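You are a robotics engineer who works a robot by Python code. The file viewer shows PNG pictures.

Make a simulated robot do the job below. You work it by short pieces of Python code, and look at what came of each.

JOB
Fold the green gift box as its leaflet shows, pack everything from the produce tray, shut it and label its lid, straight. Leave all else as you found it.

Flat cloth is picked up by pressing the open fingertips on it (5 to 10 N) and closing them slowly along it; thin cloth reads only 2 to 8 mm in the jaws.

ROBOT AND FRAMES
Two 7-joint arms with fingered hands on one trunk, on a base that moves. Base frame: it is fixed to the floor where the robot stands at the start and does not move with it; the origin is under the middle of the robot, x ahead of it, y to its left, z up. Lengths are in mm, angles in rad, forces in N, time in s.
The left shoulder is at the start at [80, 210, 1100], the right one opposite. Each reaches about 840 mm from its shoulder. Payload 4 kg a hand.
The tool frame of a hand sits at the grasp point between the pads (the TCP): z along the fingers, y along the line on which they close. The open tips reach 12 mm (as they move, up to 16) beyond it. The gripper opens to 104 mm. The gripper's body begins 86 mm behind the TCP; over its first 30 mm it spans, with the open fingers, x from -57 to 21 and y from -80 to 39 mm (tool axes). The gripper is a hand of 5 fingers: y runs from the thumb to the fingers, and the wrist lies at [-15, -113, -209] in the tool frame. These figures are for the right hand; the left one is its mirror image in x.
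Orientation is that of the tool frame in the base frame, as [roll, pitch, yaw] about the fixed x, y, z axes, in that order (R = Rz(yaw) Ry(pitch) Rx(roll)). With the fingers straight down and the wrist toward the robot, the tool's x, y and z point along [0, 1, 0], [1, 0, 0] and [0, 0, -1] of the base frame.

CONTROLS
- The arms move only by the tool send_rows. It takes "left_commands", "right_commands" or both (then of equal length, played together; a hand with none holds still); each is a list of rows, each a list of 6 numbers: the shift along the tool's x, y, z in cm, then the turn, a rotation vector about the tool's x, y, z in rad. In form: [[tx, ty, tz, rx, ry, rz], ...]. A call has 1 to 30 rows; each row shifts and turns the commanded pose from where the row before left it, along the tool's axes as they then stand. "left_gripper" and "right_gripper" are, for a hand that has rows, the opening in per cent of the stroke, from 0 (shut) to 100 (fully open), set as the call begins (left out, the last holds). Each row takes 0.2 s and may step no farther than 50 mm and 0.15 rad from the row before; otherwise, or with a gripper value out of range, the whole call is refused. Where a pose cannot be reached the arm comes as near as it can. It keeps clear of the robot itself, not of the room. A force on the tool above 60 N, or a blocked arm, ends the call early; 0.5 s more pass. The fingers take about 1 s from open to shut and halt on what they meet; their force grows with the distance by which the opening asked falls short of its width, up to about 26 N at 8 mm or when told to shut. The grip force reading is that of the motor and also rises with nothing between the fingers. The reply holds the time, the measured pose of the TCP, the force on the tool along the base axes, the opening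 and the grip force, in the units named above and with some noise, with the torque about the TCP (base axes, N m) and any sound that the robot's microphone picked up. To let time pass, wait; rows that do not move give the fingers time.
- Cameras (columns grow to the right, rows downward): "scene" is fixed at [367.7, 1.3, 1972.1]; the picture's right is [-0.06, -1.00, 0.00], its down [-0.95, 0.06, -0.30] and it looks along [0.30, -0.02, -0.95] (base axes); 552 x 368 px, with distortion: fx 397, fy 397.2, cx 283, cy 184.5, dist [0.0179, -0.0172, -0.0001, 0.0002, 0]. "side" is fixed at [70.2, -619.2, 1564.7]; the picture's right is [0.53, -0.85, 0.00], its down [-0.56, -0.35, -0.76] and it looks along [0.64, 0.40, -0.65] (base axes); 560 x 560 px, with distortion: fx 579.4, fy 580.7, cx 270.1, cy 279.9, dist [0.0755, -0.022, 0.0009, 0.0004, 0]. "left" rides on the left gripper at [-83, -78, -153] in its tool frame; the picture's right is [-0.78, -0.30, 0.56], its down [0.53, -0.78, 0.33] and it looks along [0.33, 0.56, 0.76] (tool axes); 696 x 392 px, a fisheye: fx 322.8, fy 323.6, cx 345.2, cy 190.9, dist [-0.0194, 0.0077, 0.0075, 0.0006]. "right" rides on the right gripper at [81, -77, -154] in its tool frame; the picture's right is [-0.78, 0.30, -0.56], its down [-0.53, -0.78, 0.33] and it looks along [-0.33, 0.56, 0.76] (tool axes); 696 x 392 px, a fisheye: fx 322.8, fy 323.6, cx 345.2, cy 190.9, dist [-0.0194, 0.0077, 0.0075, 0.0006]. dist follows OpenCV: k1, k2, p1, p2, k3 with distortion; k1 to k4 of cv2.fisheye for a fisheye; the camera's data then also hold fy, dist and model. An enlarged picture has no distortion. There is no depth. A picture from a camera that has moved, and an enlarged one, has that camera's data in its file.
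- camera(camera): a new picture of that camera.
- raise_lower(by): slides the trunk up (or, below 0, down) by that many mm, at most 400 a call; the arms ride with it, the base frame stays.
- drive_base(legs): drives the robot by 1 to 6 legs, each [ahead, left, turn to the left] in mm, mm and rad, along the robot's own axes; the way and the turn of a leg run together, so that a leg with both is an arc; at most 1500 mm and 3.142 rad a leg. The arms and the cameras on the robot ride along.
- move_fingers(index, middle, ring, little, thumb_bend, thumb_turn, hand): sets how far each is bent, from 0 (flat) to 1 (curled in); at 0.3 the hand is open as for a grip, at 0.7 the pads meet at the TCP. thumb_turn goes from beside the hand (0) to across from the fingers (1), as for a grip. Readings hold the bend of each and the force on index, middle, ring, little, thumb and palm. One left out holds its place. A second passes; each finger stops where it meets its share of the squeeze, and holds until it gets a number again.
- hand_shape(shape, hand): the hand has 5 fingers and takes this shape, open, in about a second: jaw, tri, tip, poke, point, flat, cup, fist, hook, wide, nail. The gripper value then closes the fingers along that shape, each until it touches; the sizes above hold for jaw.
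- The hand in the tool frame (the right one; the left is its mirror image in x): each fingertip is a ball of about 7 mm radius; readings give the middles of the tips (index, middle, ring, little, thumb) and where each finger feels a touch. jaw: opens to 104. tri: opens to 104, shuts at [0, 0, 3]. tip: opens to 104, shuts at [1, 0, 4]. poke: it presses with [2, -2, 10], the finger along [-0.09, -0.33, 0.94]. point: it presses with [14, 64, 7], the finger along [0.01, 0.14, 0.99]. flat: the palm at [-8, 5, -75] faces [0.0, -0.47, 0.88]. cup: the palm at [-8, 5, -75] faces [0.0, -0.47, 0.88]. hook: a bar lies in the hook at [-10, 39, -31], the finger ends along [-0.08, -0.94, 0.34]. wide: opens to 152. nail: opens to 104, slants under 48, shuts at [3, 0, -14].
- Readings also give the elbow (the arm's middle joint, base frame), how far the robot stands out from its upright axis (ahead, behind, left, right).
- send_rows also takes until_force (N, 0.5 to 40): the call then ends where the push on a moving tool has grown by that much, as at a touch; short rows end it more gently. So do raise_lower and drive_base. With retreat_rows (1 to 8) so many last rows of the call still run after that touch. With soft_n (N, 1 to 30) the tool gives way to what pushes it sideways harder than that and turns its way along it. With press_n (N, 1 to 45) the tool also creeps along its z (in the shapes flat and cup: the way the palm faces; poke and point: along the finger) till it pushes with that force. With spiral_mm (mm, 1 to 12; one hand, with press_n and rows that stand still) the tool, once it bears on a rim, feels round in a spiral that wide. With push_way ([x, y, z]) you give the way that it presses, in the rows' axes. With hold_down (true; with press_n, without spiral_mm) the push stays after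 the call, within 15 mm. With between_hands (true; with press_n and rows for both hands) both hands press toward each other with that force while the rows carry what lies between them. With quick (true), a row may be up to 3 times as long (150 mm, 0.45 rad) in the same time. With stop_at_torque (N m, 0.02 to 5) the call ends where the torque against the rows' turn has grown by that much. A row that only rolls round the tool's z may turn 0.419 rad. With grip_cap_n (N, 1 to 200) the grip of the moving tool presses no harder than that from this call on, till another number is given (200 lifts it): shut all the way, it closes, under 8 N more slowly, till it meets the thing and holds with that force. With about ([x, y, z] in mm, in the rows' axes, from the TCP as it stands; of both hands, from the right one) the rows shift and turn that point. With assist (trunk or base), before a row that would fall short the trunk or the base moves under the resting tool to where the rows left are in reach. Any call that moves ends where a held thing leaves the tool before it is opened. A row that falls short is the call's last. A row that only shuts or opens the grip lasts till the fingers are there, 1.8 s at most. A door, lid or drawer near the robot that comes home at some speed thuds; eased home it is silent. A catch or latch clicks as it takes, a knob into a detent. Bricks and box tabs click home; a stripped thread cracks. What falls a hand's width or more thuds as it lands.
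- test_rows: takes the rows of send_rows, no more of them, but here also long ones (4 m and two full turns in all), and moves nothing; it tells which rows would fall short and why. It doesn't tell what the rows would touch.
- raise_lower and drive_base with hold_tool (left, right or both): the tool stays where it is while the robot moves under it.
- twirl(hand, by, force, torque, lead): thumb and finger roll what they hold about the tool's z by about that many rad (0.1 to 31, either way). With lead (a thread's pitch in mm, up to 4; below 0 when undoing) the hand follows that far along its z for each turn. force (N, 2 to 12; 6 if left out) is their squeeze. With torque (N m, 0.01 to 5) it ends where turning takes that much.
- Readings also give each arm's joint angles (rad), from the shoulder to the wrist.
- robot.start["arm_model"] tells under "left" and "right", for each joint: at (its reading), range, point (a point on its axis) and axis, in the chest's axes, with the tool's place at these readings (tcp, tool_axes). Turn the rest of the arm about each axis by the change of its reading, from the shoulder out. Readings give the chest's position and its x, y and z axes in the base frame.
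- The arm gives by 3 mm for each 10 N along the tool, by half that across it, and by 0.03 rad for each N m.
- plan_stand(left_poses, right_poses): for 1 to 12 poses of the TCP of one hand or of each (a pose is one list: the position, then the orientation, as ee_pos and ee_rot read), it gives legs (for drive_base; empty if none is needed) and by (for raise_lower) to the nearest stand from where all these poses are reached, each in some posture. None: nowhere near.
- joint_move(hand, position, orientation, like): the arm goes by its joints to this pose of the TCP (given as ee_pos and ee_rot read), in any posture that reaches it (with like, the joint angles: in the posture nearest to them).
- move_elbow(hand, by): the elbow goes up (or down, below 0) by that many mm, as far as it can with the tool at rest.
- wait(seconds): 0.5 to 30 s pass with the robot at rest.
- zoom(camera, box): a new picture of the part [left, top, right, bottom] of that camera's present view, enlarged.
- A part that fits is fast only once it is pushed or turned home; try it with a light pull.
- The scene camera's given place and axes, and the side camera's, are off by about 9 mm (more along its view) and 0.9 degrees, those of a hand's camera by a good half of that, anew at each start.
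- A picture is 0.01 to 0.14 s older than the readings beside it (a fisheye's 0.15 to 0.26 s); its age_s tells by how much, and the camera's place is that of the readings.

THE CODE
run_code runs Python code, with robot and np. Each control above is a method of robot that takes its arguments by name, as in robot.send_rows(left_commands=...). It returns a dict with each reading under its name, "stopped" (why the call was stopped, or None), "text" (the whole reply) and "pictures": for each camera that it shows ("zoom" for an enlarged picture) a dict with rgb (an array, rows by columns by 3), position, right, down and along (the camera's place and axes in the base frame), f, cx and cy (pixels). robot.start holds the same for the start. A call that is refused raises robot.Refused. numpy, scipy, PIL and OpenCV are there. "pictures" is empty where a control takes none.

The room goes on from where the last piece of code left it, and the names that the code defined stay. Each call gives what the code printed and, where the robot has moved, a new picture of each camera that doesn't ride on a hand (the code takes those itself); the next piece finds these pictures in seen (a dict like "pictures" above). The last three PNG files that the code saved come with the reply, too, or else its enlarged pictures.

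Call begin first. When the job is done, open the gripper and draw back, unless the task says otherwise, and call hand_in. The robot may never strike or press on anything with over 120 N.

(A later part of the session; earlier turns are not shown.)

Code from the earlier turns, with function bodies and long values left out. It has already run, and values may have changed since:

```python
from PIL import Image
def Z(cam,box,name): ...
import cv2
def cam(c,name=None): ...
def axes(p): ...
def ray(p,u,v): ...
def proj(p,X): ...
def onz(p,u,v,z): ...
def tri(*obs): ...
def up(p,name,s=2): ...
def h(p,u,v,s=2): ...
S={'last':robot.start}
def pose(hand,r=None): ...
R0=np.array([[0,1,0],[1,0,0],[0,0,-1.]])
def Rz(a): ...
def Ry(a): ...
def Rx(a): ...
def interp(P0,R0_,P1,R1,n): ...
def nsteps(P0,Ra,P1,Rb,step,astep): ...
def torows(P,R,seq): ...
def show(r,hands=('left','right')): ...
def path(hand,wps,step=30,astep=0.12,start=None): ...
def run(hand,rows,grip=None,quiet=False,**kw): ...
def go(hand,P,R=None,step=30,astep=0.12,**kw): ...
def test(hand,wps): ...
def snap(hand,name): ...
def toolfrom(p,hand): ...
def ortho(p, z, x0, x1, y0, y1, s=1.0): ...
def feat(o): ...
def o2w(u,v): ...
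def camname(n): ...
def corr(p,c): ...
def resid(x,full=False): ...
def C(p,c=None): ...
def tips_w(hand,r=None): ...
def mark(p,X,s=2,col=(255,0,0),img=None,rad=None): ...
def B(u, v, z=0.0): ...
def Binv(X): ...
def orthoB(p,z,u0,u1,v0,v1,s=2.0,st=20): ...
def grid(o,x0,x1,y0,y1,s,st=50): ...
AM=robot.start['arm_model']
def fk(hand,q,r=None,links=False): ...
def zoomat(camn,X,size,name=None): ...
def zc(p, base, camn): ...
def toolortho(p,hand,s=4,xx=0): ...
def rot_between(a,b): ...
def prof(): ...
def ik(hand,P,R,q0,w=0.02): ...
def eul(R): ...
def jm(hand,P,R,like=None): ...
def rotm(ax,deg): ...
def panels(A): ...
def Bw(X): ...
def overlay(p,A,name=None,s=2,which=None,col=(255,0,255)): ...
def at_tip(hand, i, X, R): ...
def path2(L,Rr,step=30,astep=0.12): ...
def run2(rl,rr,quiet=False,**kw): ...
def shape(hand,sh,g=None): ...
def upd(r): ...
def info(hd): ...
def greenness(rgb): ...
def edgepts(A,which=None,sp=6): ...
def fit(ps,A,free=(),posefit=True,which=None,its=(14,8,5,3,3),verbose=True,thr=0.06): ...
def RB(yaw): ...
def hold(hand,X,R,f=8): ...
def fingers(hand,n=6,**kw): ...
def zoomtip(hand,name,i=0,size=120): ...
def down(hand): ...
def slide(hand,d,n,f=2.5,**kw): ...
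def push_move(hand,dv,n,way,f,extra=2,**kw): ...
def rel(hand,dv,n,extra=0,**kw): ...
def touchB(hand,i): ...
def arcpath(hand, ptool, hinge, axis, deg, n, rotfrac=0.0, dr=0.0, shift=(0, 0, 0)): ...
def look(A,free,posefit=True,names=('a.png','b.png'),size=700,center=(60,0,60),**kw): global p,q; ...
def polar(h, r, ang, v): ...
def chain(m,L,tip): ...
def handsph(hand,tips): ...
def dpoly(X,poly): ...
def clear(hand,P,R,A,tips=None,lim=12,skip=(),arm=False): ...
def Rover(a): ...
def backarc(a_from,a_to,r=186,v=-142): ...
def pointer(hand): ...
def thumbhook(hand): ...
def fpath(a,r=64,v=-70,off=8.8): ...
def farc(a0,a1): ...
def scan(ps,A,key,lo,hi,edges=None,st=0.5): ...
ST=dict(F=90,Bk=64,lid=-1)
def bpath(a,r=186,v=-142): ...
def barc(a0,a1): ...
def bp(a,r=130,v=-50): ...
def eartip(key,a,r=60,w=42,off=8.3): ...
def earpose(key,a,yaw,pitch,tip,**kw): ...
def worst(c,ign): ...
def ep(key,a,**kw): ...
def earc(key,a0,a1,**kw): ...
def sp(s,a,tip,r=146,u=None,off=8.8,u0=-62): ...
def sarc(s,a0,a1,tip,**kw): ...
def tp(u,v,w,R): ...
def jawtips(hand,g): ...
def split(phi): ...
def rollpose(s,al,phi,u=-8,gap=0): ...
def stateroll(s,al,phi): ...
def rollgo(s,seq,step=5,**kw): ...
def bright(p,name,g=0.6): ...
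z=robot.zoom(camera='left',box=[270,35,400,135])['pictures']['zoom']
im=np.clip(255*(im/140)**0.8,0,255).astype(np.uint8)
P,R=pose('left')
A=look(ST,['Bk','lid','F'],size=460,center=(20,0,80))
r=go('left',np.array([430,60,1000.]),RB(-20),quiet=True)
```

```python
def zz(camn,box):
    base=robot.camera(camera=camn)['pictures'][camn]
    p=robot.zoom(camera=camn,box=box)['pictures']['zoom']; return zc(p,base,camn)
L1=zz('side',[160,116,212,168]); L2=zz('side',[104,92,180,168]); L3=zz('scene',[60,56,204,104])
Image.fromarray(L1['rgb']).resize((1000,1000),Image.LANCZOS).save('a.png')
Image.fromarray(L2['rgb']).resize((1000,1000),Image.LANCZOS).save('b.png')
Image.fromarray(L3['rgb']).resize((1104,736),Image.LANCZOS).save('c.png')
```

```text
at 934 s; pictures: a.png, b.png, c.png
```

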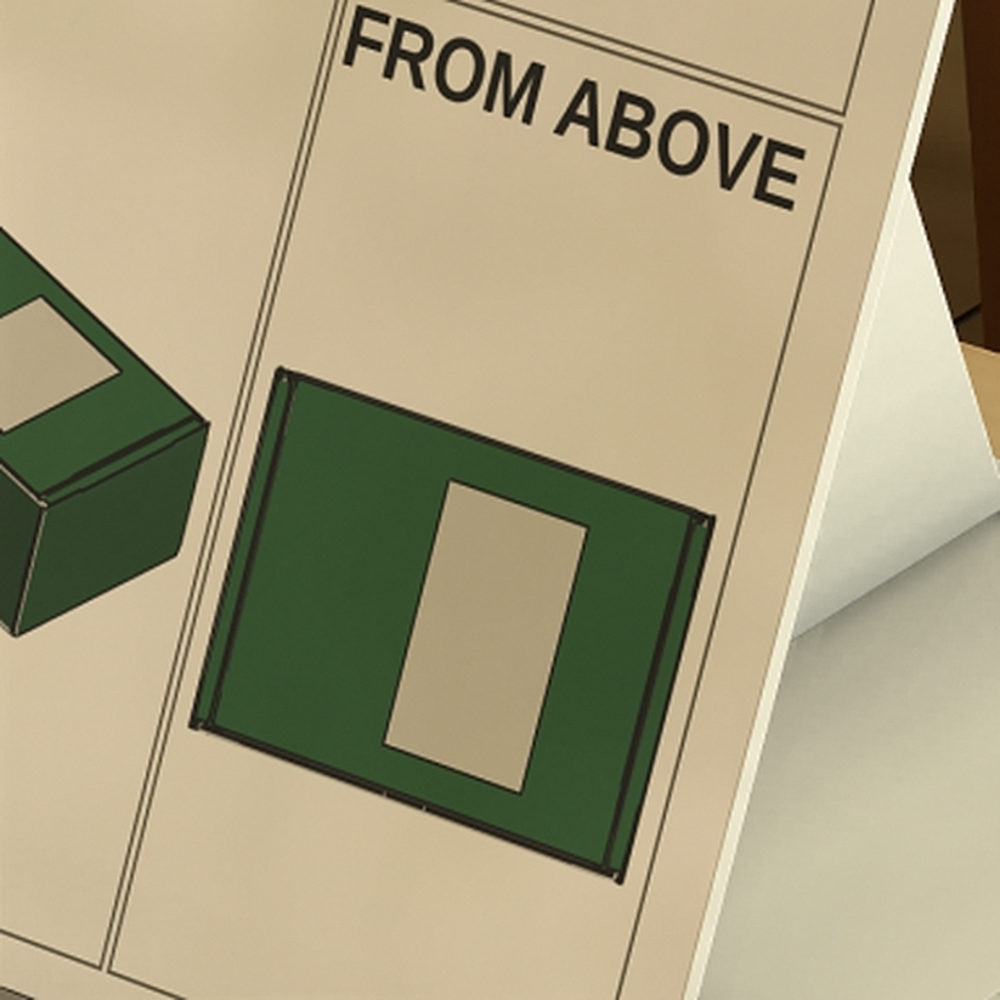

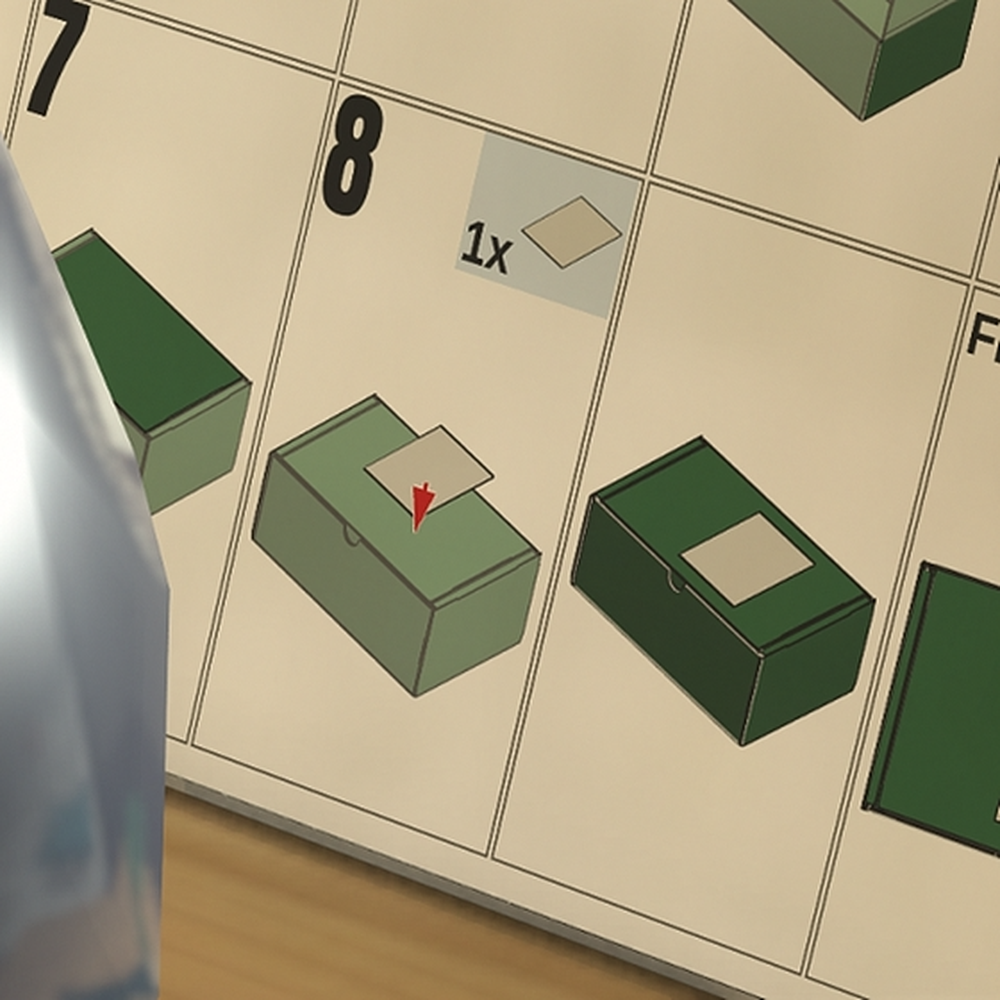

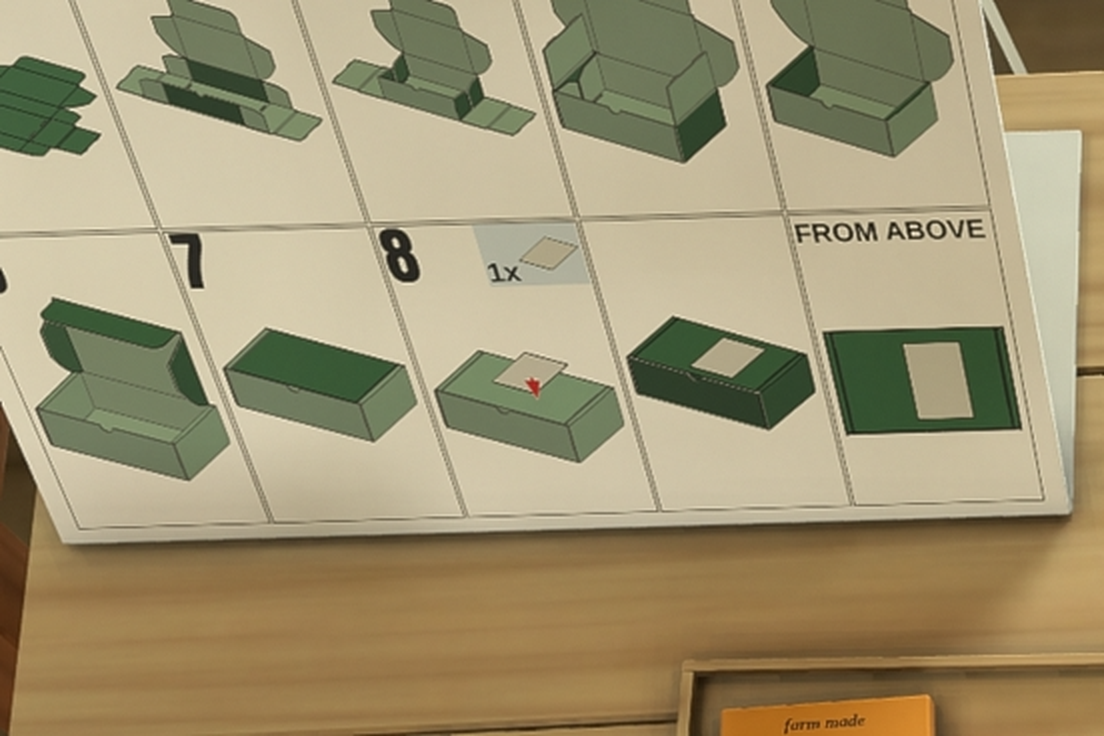

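```python
Hh=cv2.getPerspectiveTransform(np.float32([(278,367),(715,517),(621,884),(190,726)]),np.float32([(78,119.5),(78,-119.5),(-78,-119.5),(-78,119.5)]))
lab=cv2.perspectiveTransform(np.float32([[(450,480),(588,528),(521,794),(384,743)]]),Hh)[0]; print(lab,lab.mean(0))
ITEM0={'sugar':(910,300),'coffee':(790,268),'pine':(795,135),'choc':(895,32),'coco':(778,5)}
PS={};QS={}
for k,(x,y) in ITEM0.items():
    PS[k]=zoomat('scene',np.array([x,y,833.]),190); QS[k]=zoomat('side',np.array([x,y,833.]),190)
def sheet(ims,n):
    h=max(i.shape[0] for i in ims); w=max(i.shape[1] for i in ims)
    ims=[np.pad(i,((0,h-i.shape[0]),(0,w-i.shape[1]),(0,0))) for i in ims]
    while len(ims)%n: ims.append(np.zeros_like(ims[0]))
    return np.vstack([np.hstack(ims[i:i+n]) for i in range(0,len(ims),n)])
Image.fromarray(sheet([PS[k]['rgb'] for k in ITEM0],3)).save('a.png'); Image.fromarray(sheet([QS[k]['rgb'] for k in ITEM0],3)).save('b.png')
print(PS['sugar']['rgb'].shape,QS['sugar']['rgb'].shape)
```

```text
[[ 56.8  17.1]
 [ 56.7 -58.2]
 [-57.  -58.4]
 [-56.5  17.3]] [ -0.  -20.5]
(372, 552, 3) (560, 560, 3)
at 934 s; pictures: a.png, b.png
```

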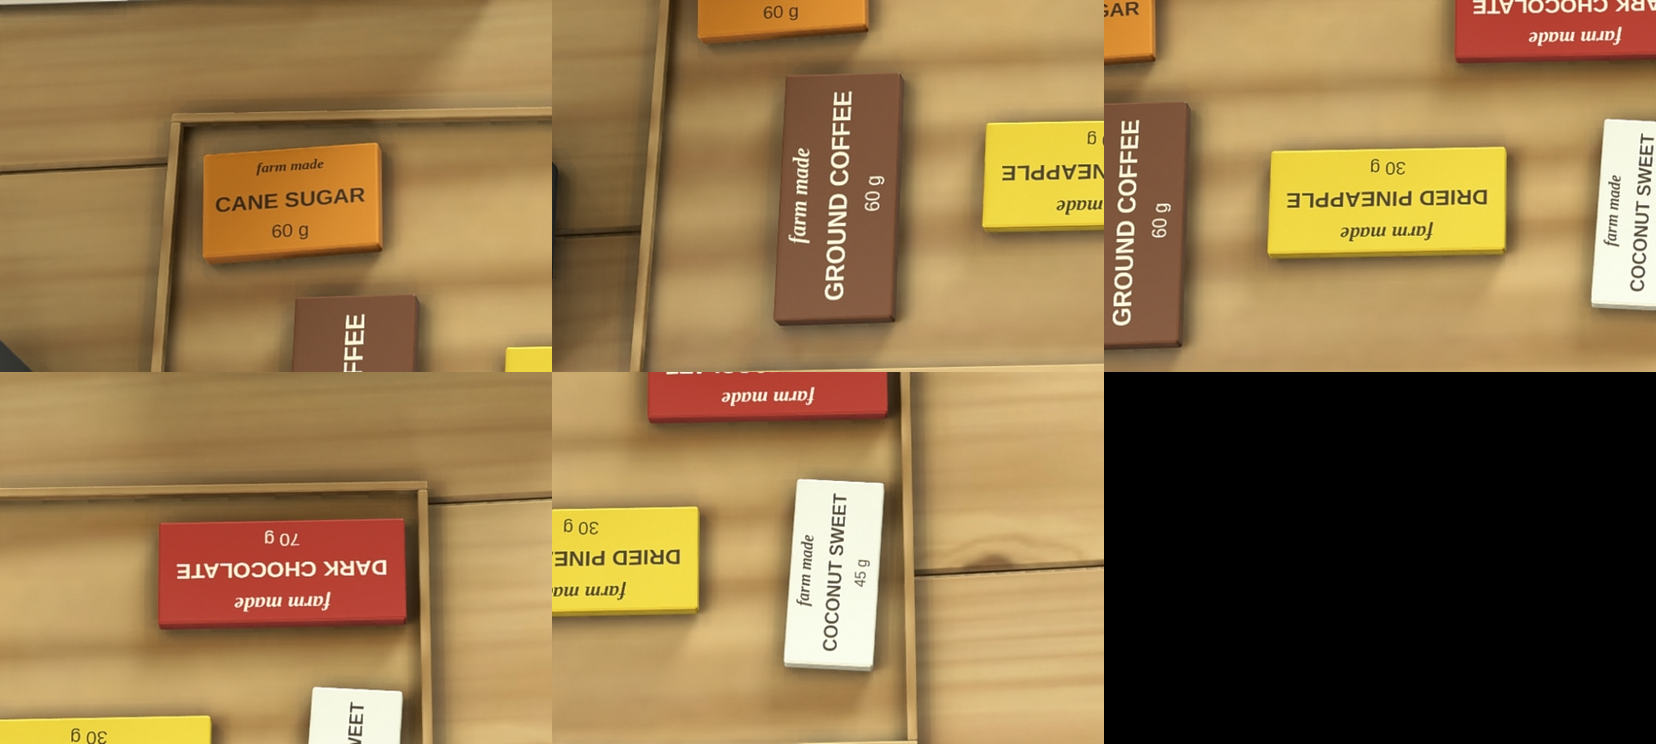

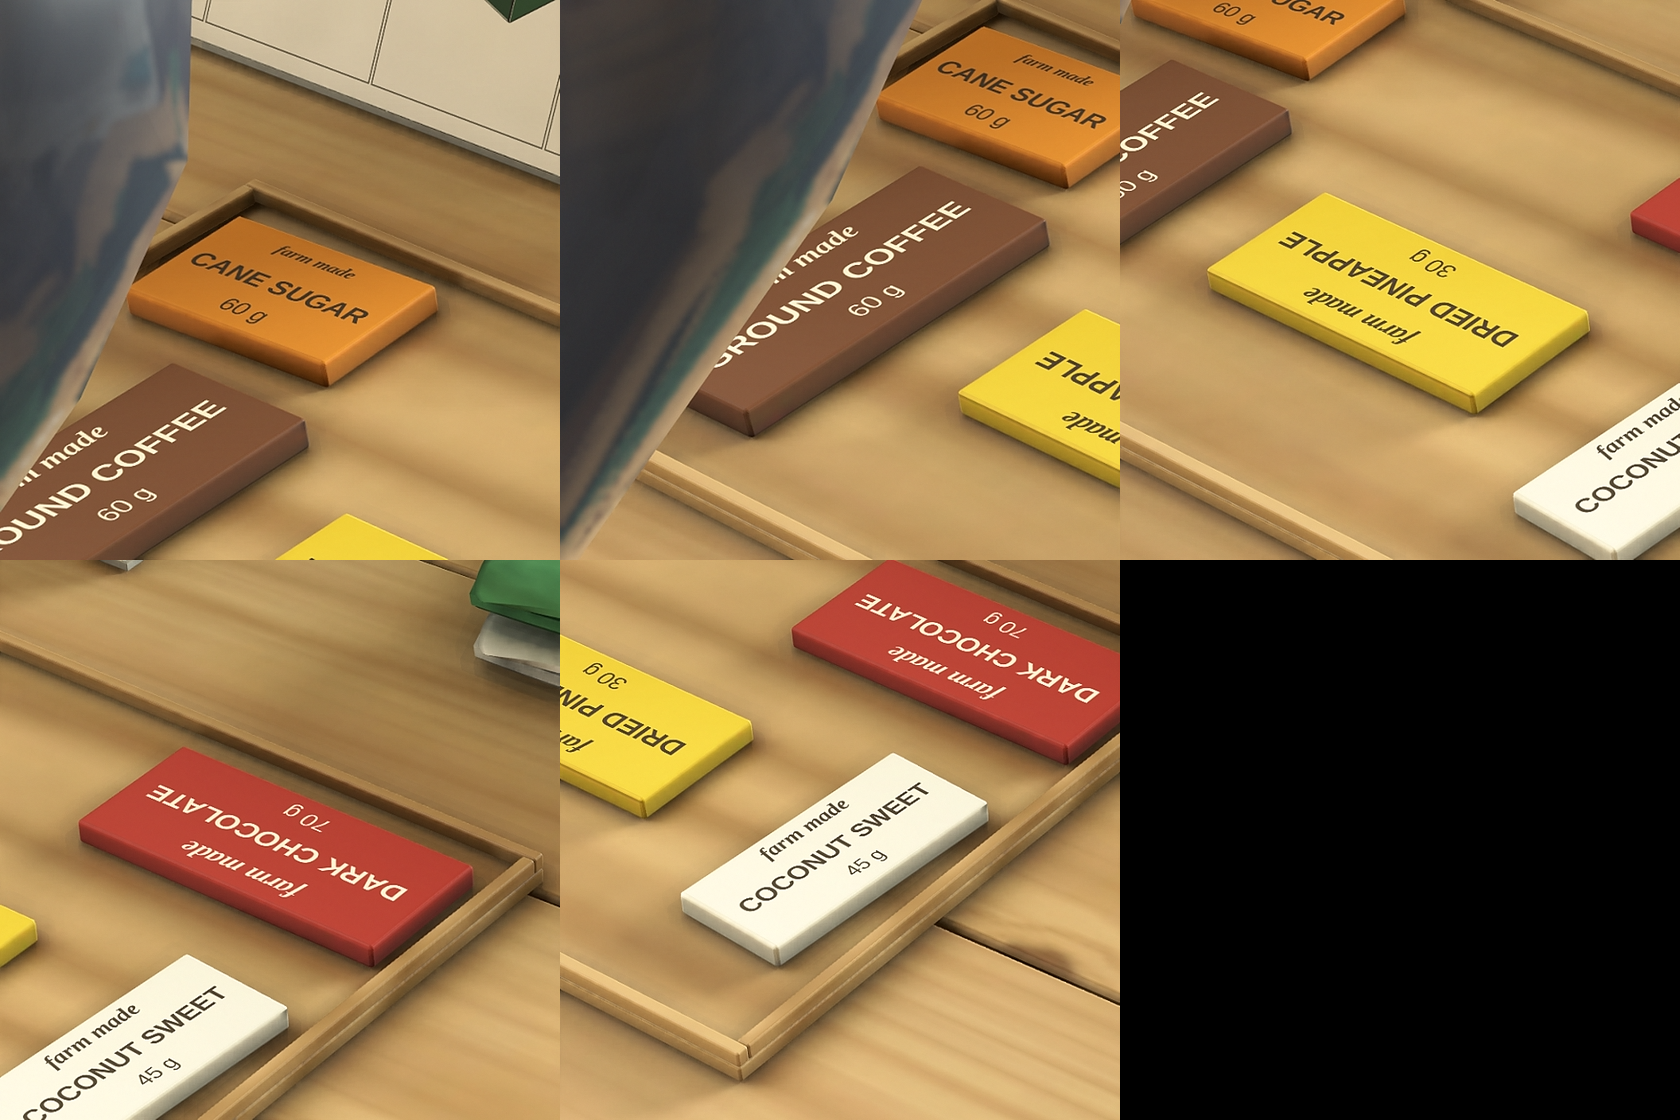

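```python
sc={'sugar':[(204,155),(378,143),(379,246),(203,258)],'coffee':[(234,75),(348,73),(340,317),(223,320)],'pine':[(167,152),(401,148),(401,248),(164,253)],'choc':[(160,151),(404,147),(406,247),(159,252)],'coco':[(246,107),(331,111),(320,294),(233,290)]}
sd={'sugar':[(241,217),(434,286),(326,362),(129,288)],'coffee':[(358,167),(486,220),(188,411),None],'pine':[(205,193),(467,312),(353,393),(88,268)],'choc':[(183,187),(471,305),(372,386),(80,263)],'coco':[(333,193),(426,242),(216,386),(122,335)]}
bt={'sugar':(329,386),'coffee':(191,436),'pine':(356,413),'choc':(374,408),'coco':(219,406)}
IT={}
for k in sc:
    Xs=[tri((PS[k],*a),(QS[k],*b)) for a,b in zip(sc[k],sd[k]) if b]
    z=np.mean([x[0][2] for x in Xs]); Cn=np.array([onz(PS[k],*a,z) for a in sc[k]])
    o,d=ray(QS[k],*bt[k]); X=Xs[2][0]; t=((X[:2]-o[:2])@d[:2])/(d[:2]@d[:2]); zb=(o+t*d)[2]
    ex=((Cn[0]-Cn[3])+(Cn[1]-Cn[2]))/2; ey=((Cn[0]-Cn[1])+(Cn[3]-Cn[2]))/2
    ang=(np.degrees(np.arctan2(ex[1],ex[0]))*np.linalg.norm(ex)+np.degrees(np.arctan2(-ey[0],ey[1]))*np.linalg.norm(ey))/(np.linalg.norm(ex)+np.linalg.norm(ey))
    IT[k]=dict(c=Cn.mean(0),lx=np.linalg.norm(ex),ly=np.linalg.norm(ey),a=ang,t=X[2]-zb)
    print(k,[x[0][2].round(1) for x in Xs],[x[1][0] for x in Xs],'zb',zb.round(1),{a:np.round(b,1) for a,b in IT[k].items()})
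print('rim FL',tri((PS['sugar'],173,114),(QS['sugar'],252,182)),'inner',onz(PS['sugar'],184,124,833))
print('rim FR',tri((PS['choc'],427,110),(QS['choc'],541,294)),'inner',onz(PS['choc'],418,119,833))
print('rim NR',onz(PS['coco'],908,741-372,833) if 0 else onz(PS['coco'],908-552,741-372,833), onz(QS['coco'],187,488,833),onz(QS['coco'],181,519,820))
```

```text
sugar [np.float64(836.7), np.float64(838.2), np.float64(838.1), np.float64(837.6)] [0.6, 0.2, 1.2, 1.3] zb 829.7 {'c': array([901.3, 292.8, 837.6]), 'lx': np.float64(54.6), 'ly': np.float64(84.5), 'a': np.float64(0.4), 't': np.float64(8.5)}
coffee [np.float64(837.5), np.float64(837.7), np.float64(838.2)] [0.3, 0.4, 0.6] zb 829.1 {'c': array([784.7, 263.9, 837.8]), 'lx': np.float64(128.8), 'ly': np.float64(57.2), 'a': np.float64(-2.2), 't': np.float64(9.1)}
pine [np.float64(834.9), np.float64(835.4), np.float64(836.5), np.float64(836.0)] [0.5, 0.4, 0.4, 0.6] zb 828.5 {'c': array([787.7, 132.2, 835.7]), 'lx': np.float64(54.3), 'ly': np.float64(119.5), 'a': np.float64(-2.7), 't': np.float64(7.9)}
choc [np.float64(835.3), np.float64(836.5), np.float64(836.4), np.float64(834.6)] [0.1, 0.2, 0.7, 0.6] zb 827.9 {'c': array([888.3,  31.2, 835.7]), 'lx': np.float64(55.3), 'ly': np.float64(124.0), 'a': np.float64(-2.8), 't': np.float64(8.5)}
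coco [np.float64(834.6), np.float64(834.9), np.float64(835.8), np.float64(834.1)] [0.3, 0.2, 0.4, 0.4] zb 827.5 {'c': array([772.7,   3.4, 834.9]), 'lx': np.float64(99.0), 'ly': np.float64(43.9), 'a': np.float64(-7.0), 't': np.float64(8.2)}
rim FL (array([953.5, 352.3, 833.2]), [0.3, 0.3]) inner [948.  346.7 833. ]
rim FR (array([934.3, -45.4, 832.9]), [0.3, 0.3]) inner [929.3 -40.3 833. ]
rim NR [681.1 -27.7 833. ] [680.2 -33.8 833. ] [678.5 -31.1 820. ]
at 934 s; pictures: none, as the robot has not moved
```

```python
ST['F']=88; ST['Bk']=86
for u in (0,10,20):
    for g in (52,66):
        print(u,g,clear('left',B(u,0,13),RB(0),ST,tips=jawtips('left',g),lim=15,skip=('base',)))
print(S['last']['chest position'],S['last']['left_joint angles'], fk('left',np.array(S['last']['left_joint angles']),links=True)[2])
```

```text
0 52 {'middle1-Bk': 13, 'middle2-Bk': 14, 'index3-table': 2, 'middle2-table': 14, 'middle3-table': 2, 'ring3-table': 6, 'thumb3-table': 3}
0 66 {'thumb2-F': 14, 'thumb3-F': 14, 'middle1-Bk': 10, 'middle2-Bk': 10, 'middle3-Bk': 15, 'index3-table': 2, 'middle3-table': 2, 'ring3-table': 6, 'thumb3-table': 3}
10 52 {'index1-Bk': 13, 'index2-Bk': 13, 'middle1-Bk': 4, 'middle2-Bk': 4, 'middle3-Bk': 11, 'ring1-Bk': 10, 'ring2-Bk': 11, 'ring3-Bk': 14, 'index3-table': 2, 'middle2-table': 14, 'middle3-table': 2, 'ring3-table': 6, 'thumb3-table': 3}
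10 66 {'index1-Bk': 10, 'index2-Bk': 10, 'index3-Bk': 10, 'middle1-Bk': 0, 'middle2-Bk': 0, 'middle3-Bk': 5, 'ring1-Bk': 7, 'ring2-Bk': 7, 'ring3-Bk': 8, 'index3-table': 2, 'middle3-table': 2, 'ring3-table': 6, 'thumb3-table': 3}
20 52 {'index1-Bk': 3, 'index2-Bk': 3, 'index3-Bk': 6, 'middle1-Bk': -6, 'middle2-Bk': -6, 'middle3-Bk': 1, 'ring1-Bk': 0, 'ring2-Bk': 1, 'ring3-Bk': 4, 'little1-Bk': 13, 'little2-Bk': 12, 'little3-Bk': 12, 'index1-lid': 14, 'middle1-lid': 8, 'ring1-lid': 12, 'index3-table': 2, 'middle2-table': 14, 'middle3-table': 2, 'ring3-table': 6, 'thumb3-table': 3}
20 66 {'index1-Bk': 0, 'index2-Bk': 0, 'index3-Bk': 1, 'middle1-Bk': -10, 'middle2-Bk': -10, 'middle3-Bk': -5, 'ring1-Bk': -3, 'ring2-Bk': -3, 'ring3-Bk': -2, 'little1-Bk': 12, 'little2-Bk': 8, 'little3-Bk': 8, 'index1-lid': 13, 'middle1-lid': 6, 'ring1-lid': 10, 'index3-table': 2, 'middle3-table': 2, 'ring3-table': 6, 'thumb3-table': 3}
[86.7, -417.6, 1236.6] [1.766, 0.88, -0.934, 1.723, 1.321, -1.689, -0.709] [[ 164.7 -205.6 1306.3]
 [ 164.8 -205.8 1236.3]
 [ 151.6 -137.8 1178.8]
 [ 106.3   10.3 1035.5]
 [ 177.2   32.7 1099.5]
 [ 326.1  115.6 1211.5]
 [ 365.4  100.2 1155.7]]
at 934 s; pictures: none, as the robot has not moved
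```

```python
def gpose(k,z=None):
    it=IT[k]; a=it['a']+(0 if it['lx']<it['ly'] else -90)
    R=Rz(a)@R0; c=it['c'].copy(); c[2]=z or 838
    return c-R@np.array([3.,0,0]),R
def chest_at(x,y,th,z):
    A=Rz(th); return {'chest position':[x,y,z],'chest axes':A.T.tolist()}
def reach(hand,P,R,x,y,th,z,q0=None):
    old=S['last']; S['last']={**old,**chest_at(x,y,th,z)}
    try: q,e,ea=ik(hand,P,R,np.array(q0 if q0 is not None else [0.7,0.6,-1.0,1.2,1.2,-1.0,-0.3]),w=0.003); pts=fk(hand,q,links=True)[2]
    finally: S['last']=old
    return round(e,1),round(ea,3),q.round(2),'sw',np.linalg.norm(pts[5]-pts[1]).round(0),'elb',pts[3].round(0)
print(AM['left']['range'])
for k in IT:
    P,R=gpose(k); W=P+R@np.array([15,-113,-209.]); print(k,'wrist',W.round(0))
    for th,x in ((0,110),(-20,95)):
        y=W[1]-(Rz(th)@[78,210,0])[1]
        print('  ',th,round(y),reach('left',P,R,x,y,th,1110))
print(robot.plan_stand(left_poses=[[*map(float,gpose('sugar')[0]),*eul(gpose('sugar')[1])]])['text'])
o=ortho(C(seen['scene'],'scene'),290,-100,600,-850,0,1.0); Image.fromarray(grid(o,-100,600,-850,0,1.0)).save('a.png')
```

```text
[[-1.8675, 1.8675], [-1.15192, 2.16421], [-2.56563, 2.56563], [0.03491, 2.56563], [-2.86234, 2.86234], [-2.00713, 2.00713], [-3.00197, 3.00197]]
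sugar wrist [ 788.  304. 1047.]
   0 94 (np.float64(2.2), np.float64(0.011), array([ 0. ,  1.4, -1.1,  0. ,  1.1, -0.8,  0. ]), 'sw', np.float64(599.0), 'elb', array([ 484.,  328., 1067.]))
   -20 133 (np.float64(0.0), np.float64(0.0), array([ 0.6,  1.3, -1. ,  0.7,  0.7, -1. ,  0.3]), 'sw', np.float64(551.0), 'elb', array([ 506.,  403., 1009.]))
coffee wrist [ 801.  376. 1047.]
   0 166 (np.float64(7.3), np.float64(0.043), array([ 0. ,  1.4, -0.8,  0. ,  1.4, -1.5, -1.6]), 'sw', np.float64(599.0), 'elb', array([ 484.,  395., 1061.]))
   -20 206 (np.float64(0.0), np.float64(0.0), array([ 0.6,  1.3, -0.8,  0.6,  1.4, -1.5, -1.4]), 'sw', np.float64(564.0), 'elb', array([ 513.,  453., 1007.]))
pine wrist [ 675.  150. 1047.]
   0 -60 (np.float64(0.0), np.float64(0.0), array([ 0.5,  1.1, -1. ,  1.1,  0.6, -1.2,  0.4]), 'sw', np.float64(491.0), 'elb', array([417., 282., 966.]))
   -20 -21 (np.float64(0.0), np.float64(0.0), array([ 0.9,  0.9, -0.9,  1.4,  0.5, -1.4,  0.4]), 'sw', np.float64(439.0), 'elb', array([436., 283., 923.]))
choc wrist [ 776.   49. 1047.]
   0 -161 (np.float64(0.0), np.float64(0.0), array([ 0.1,  1.4, -1.1,  0.2,  1. , -0.9,  0.1]), 'sw', np.float64(591.0), 'elb', array([ 479.,   98., 1052.]))
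   -20 -122 (np.float64(0.0), np.float64(0.0), array([ 0.7,  1.2, -1. ,  0.8,  0.7, -1.1,  0.3]), 'sw', np.float64(539.0), 'elb', array([499., 155., 997.]))
coco wrist [ 798.  114. 1047.]
   0 -96 (np.float64(6.2), np.float64(0.037), array([ 0. ,  1.4, -0.8,  0. ,  1.4, -1.5, -1.7]), 'sw', np.float64(599.0), 'elb', array([ 484.,  133., 1061.]))
   -20 -57 (np.float64(0.0), np.float64(0.0), array([ 0.6,  1.3, -0.9,  0.6,  1.4, -1.6, -1.4]), 'sw', np.float64(562.0), 'elb', array([ 511.,  193., 1005.]))
legs: [[75.0, 450.0, 0.0], [0.0, 0.0, -0.524]]
by: -100.0
at 934 s; pictures: scene, side, a.png
```

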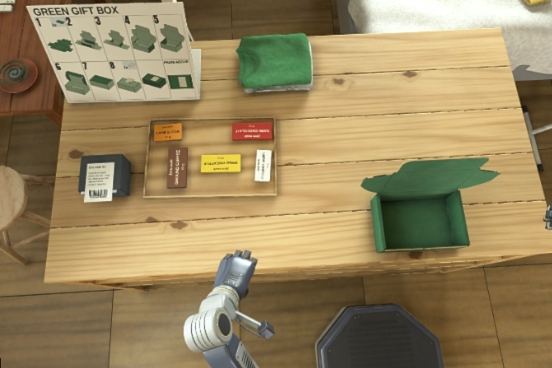

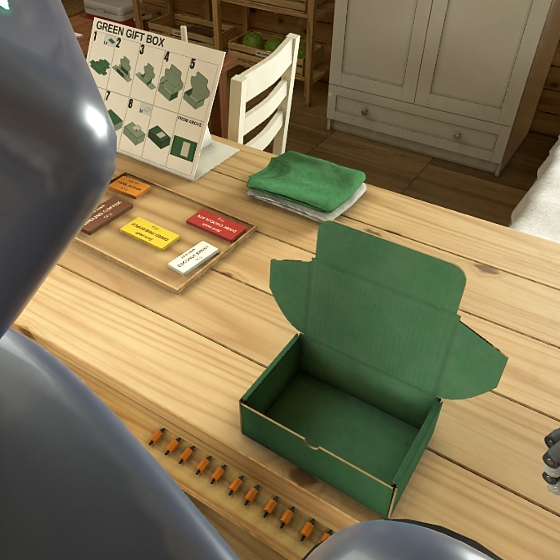

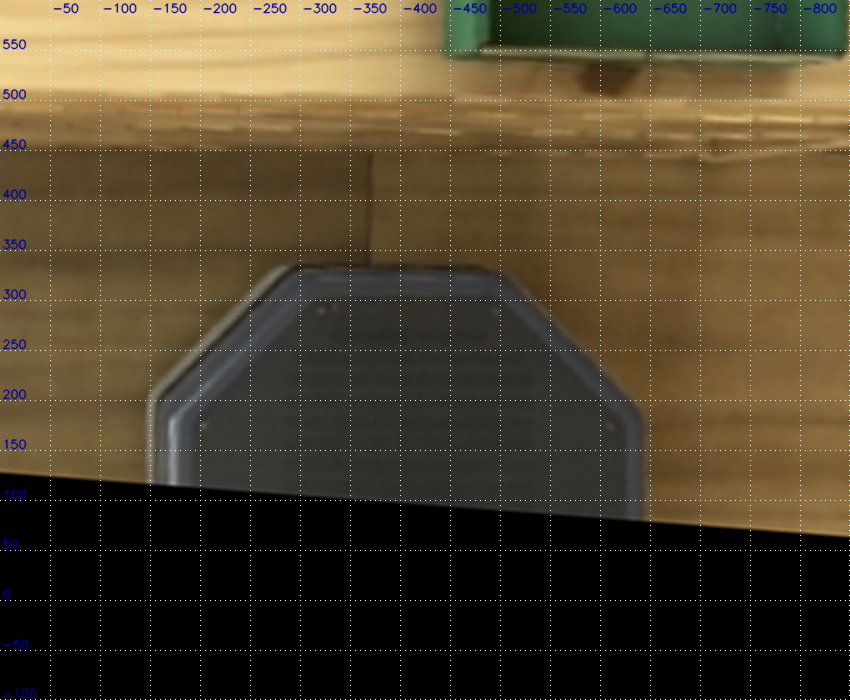

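```python
def where(): 
    x,y,h=S['last']['robot x, y, heading']; return x,y,h
def driveto(x,y,deg,turn_first=False):
    x0,y0,h0=where(); h1=np.radians(deg); legs=[]
    hh=h1 if turn_first else h0
    d=np.array([[np.cos(hh),np.sin(hh)],[-np.sin(hh),np.cos(hh)]])@[x-x0,y-y0]
    tr=[[float(d[0]),float(d[1]),0.0]] if np.hypot(*d)>3 else []; tn=[[0.0,0.0,float(h1-h0)]] if abs(h1-h0)>0.005 else []
    r=upd(robot.drive_base(legs=tn+tr if turn_first else tr+tn)); print('base',where(),r['stopped'],'out',r.get('stands out')); return r
print(test('right',[(np.array([380,-800,1130.]),RB(40))])['text'][:200])
r=go('right',np.array([380,-800,1130.]),RB(40),quiet=True); show(r,('right',)); print(r['right_elbow'],r['stands out'])
r=go('left',np.array([520,-170,1100.]),RB(-20),quiet=True); show(r,('left',)); print(r['left_elbow'],r['left_joint angles'],r['stands out'])
```

```text
every row is in reach
right fingertips at the last pose, as now bent (base frame): [[396.0, -782.0, 1127.0], [406.0, -795.0, 1127.0], [417.0, -808.0, 1131.0], [427.0, -818.0, 1143.0], [361.0, -817.0, 1128.0]]
every row is in reach
right fingertips at the last pose, as now bent (base frame): [[396.0, -782.0, 1127.0], [406.0, -795.0, 1127.0], [417.0, -808.0, 1131.0], [427.0, -818.0, 1143.0], [361.0, -817.0, 
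r pos [383.9, -802.8, 1130.3] rot [-3.136, 0.0, 2.245] F [0.5, 0.5, -0.3] w 31.3 ff [0.0, 0.0, 0.1, 0.0, 0.0, 0.0]
[106.9, -896.0, 1112.1] [411.0, 270.0, 585.0, 542.0]
l pos [519.4, -166.4, 1096.6] rot [3.139, -0.002, 1.196] F [0.1, -0.1, -0.5] w 46.1 ff [0.1, 0.0, 0.0, 0.0, 0.0, 0.1]
[262.3, 43.7, 1102.2] [1.157, 1.147, -0.932, 2.051, 1.222, -1.681, 0.234] [501.0, 270.0, 538.0, 542.0]
at 939 s; pictures: scene, side
```

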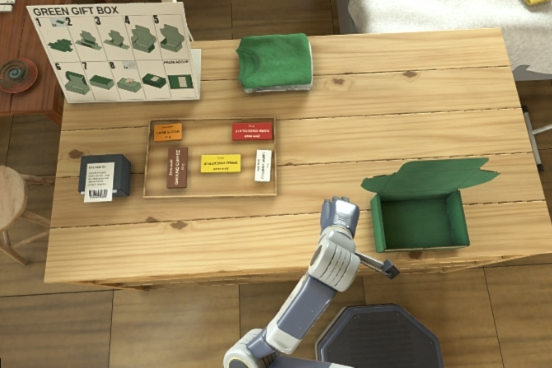

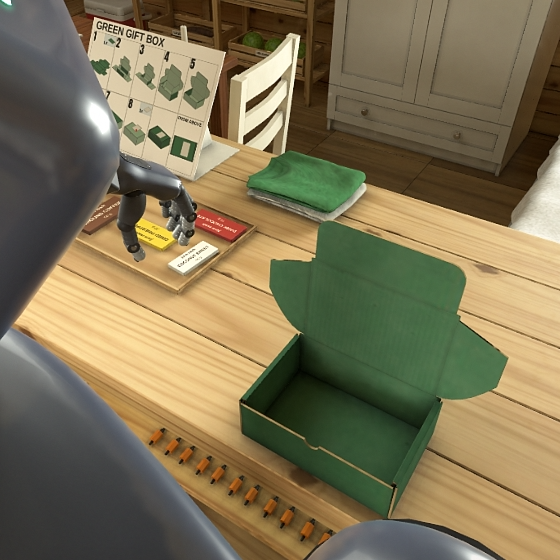

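```python
r=upd(robot.raise_lower(by=-90)); print(r['chest position'],r['stopped'])
driveto(95,200,-25)
show(S['last'],('left','right'))
P,R=gpose('coffee')
print(test('left',[(P+[0,0,90],R),(P,R)])['text'])
```

```text
[86.5, -417.6, 1146.9] None
base (100.9, 193.0, -0.458) None out [502.0, 270.0, 540.0, 542.0]
l pos [600.3, 227.5, 1006.4] rot [3.141, -0.002, 0.741] F [-1.6, -0.3, 0.3] w 46.1 ff [0.0, 0.0, 0.1, 0.1, 0.0, 0.0]
r pos [200.7, -284.5, 1040.2] rot [-3.136, -0.001, 1.792] F [0.2, -0.1, -1.0] w 31.3 ff [0.0, 0.0, 0.0, 0.0, 0.0, 0.0]
every row is in reach
left fingertips at the last pose, as now bent (base frame): [[775.0, 234.0, 835.0], [792.0, 233.0, 835.0], [809.0, 233.0, 838.0], [823.0, 230.0, 851.0], [784.0, 296.0, 836.0]]
every row is in reach
left fingertips at the last pose, as now bent (base frame): [[775.0, 234.0, 835.0], [792.0, 233.0, 835.0], [809.0, 233.0, 838.0], [823.0, 230.0, 851.0], [784.0, 296.0, 836.0]]
at 946 s; pictures: scene, side
```

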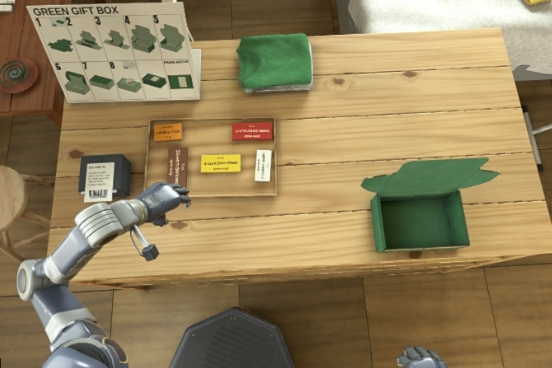

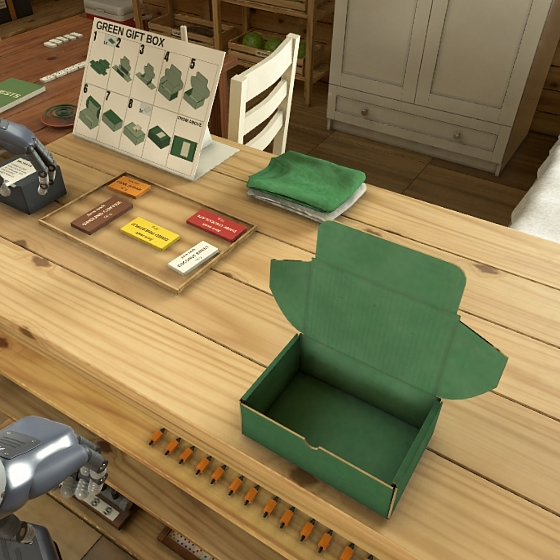

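```python
P,R=gpose('coffee')
r=go('left',P+[0,0,130],R,grip=70,quiet=True); print(r['left_elbow'])
r=go('left',P+[0,0,25],R,step=15,quiet=True); show(r,('left',)); print(r['left_elbow'],P); print(tips_w('left').round(1))
def corners(k,z=None):
    it=IT[k]; c=it['c'].copy()
    if z: c[2]=z
    return np.array([c+Rz(it['a'])@[sx*it['lx']/2,sy*it['ly']/2,0] for sx,sy in ((1,1),(1,-1),(-1,-1),(-1,1))])
def chk(k):
    c=C(robot.camera(camera='left')['pictures']['left'],'left'); im=mark(c,corners(k)); im=mark(c,tips_w('left'),img=im,rad=7,col=(0,0,255)); Image.fromarray(im).save('a.png')
    q=zoomat('side',IT[k]['c'],220); im=mark(q,corners(k)); im=mark(q,tips_w('left'),img=im,rad=7,col=(0,0,255)); Image.fromarray(im).save('b.png')
chk('coffee')
```

```text
[530.9, 468.6, 1073.7]
l pos [782.8, 262.5, 863.0] rot [-3.14, 0.002, -0.037] F [0.6, -0.3, -0.2] w 74.0 ff [0.1, 0.0, 0.0, 0.0, 0.0, 0.0]
[516.1, 460.1, 1025.3] [781.7 264.  838. ]
[[774.7 219.7 858.6]
 [791.  217.5 859.3]
 [809.4 217.6 861.4]
 [823.5 218.6 874.8]
 [784.7 307.1 859.1]]
at 950 s; pictures: scene, side, a.png, b.png
```

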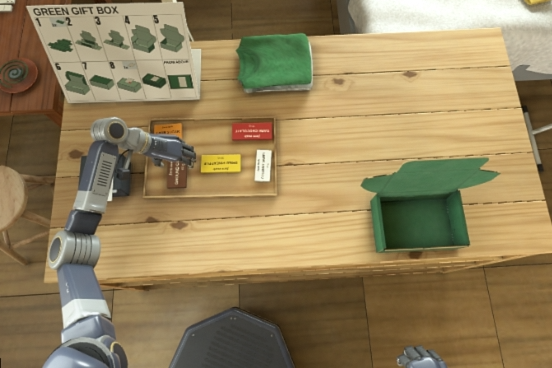

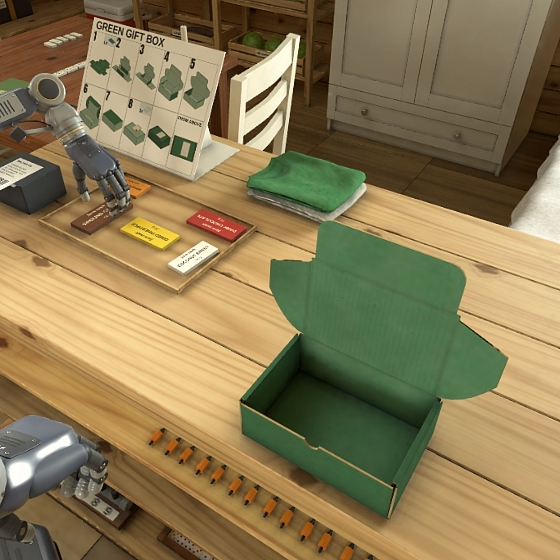

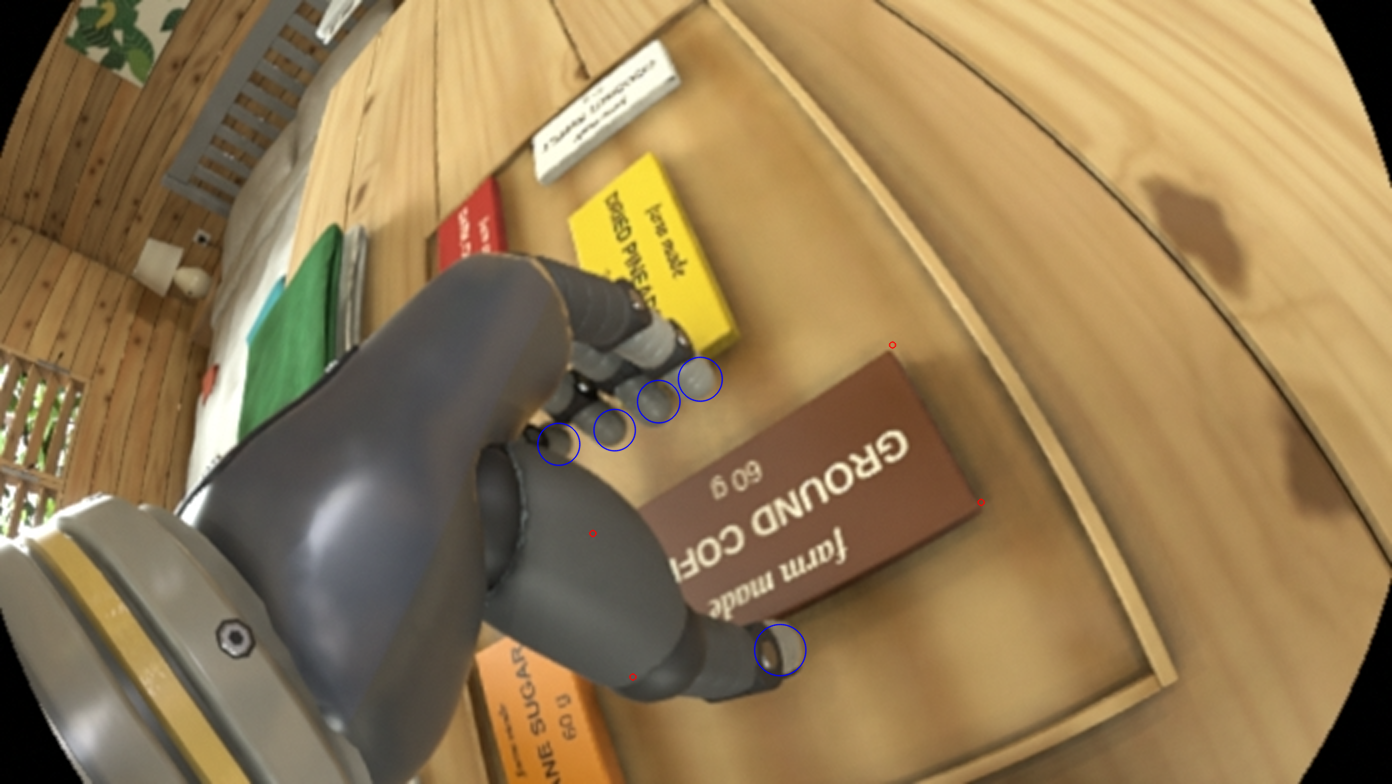

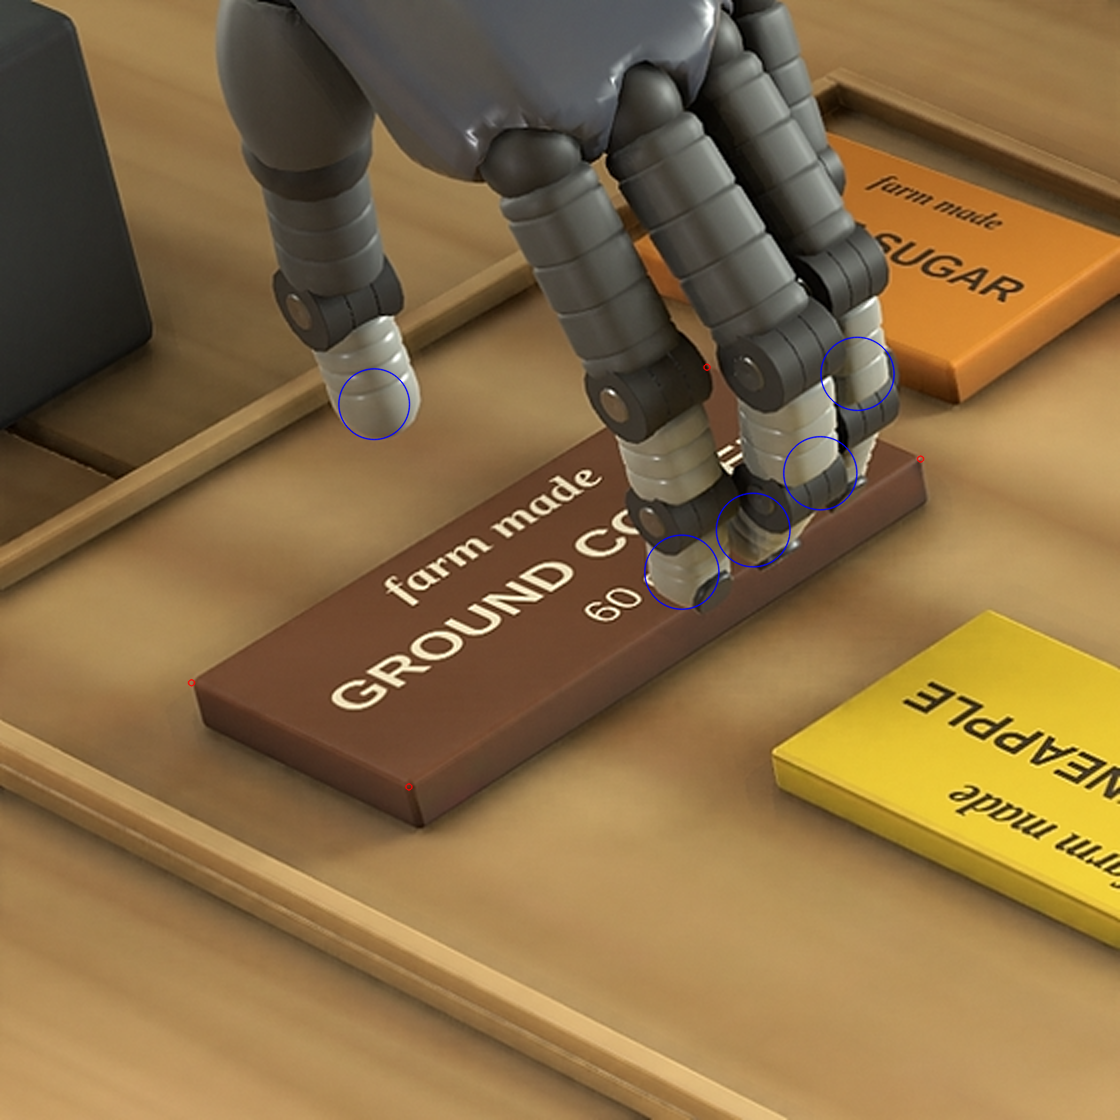

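```python
r=rel('left',[0,0,-34],17,until_force=2.0); print(r['stopped'],pose('left')[0]); info('left')
r=run('left',[[0]*6]*8,grip=0,grip_cap_n=8,quiet=True); print(r['stopped'],r['left_gripper_width'],r['left_gripper_force'],pose('left')[0]); info('left')
r=rel('left',[0,0,24],6,extra=2); print(r['stopped'],r['left_gripper_width'],r['left_gripper_force'],pose('left')[0],r.get('left_mean force')); info('left')
chk('coffee')
```

```text
stopped in row 14 (left hand): the force on the tool changed by as much as was asked; the commanded pose now lies on the row's line, as far along as the tool got [782.4 261.7 838.5]
l touch None ff [0.1, 0.1, 0.1, 0.0, 0.0, 0.0] F [0.4, -0.2, -0.1] idx [197.6 653.2  14.2] thumb [205.3 740.8  14.6]
None 53.1 8.3 [782.3 262.1 838.2]
l touch [[-5.7, 28.6, 4.1], [10.2, 30.6, 7.6], [26.6, 27.8, 1.4], None, [0.1, -29.9, 2.7]] ff [4.5, 3.4, 1.1, 0.0, 7.7, 0.0] F [0.7, -0.3, 0.5] idx [197.4 664.   13.8] thumb [204.7 731.1  15. ]
None 52.9 8.2 [784.1 261.5 863.8] [0.15, -0.12, -0.46]
l touch [[-5.4, 28.2, 3.7], [11.3, 27.9, 4.0], [27.1, 28.4, 1.0], None, [-0.1, -29.8, 2.3]] ff [4.3, 2.2, 1.3, 0.1, 7.9, 0.0] F [0.3, -0.6, -0.2] idx [199.2 663.4  39.4] thumb [206.5 730.5  40.7]
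at 958 s; pictures: scene, side, a.png, b.png
```

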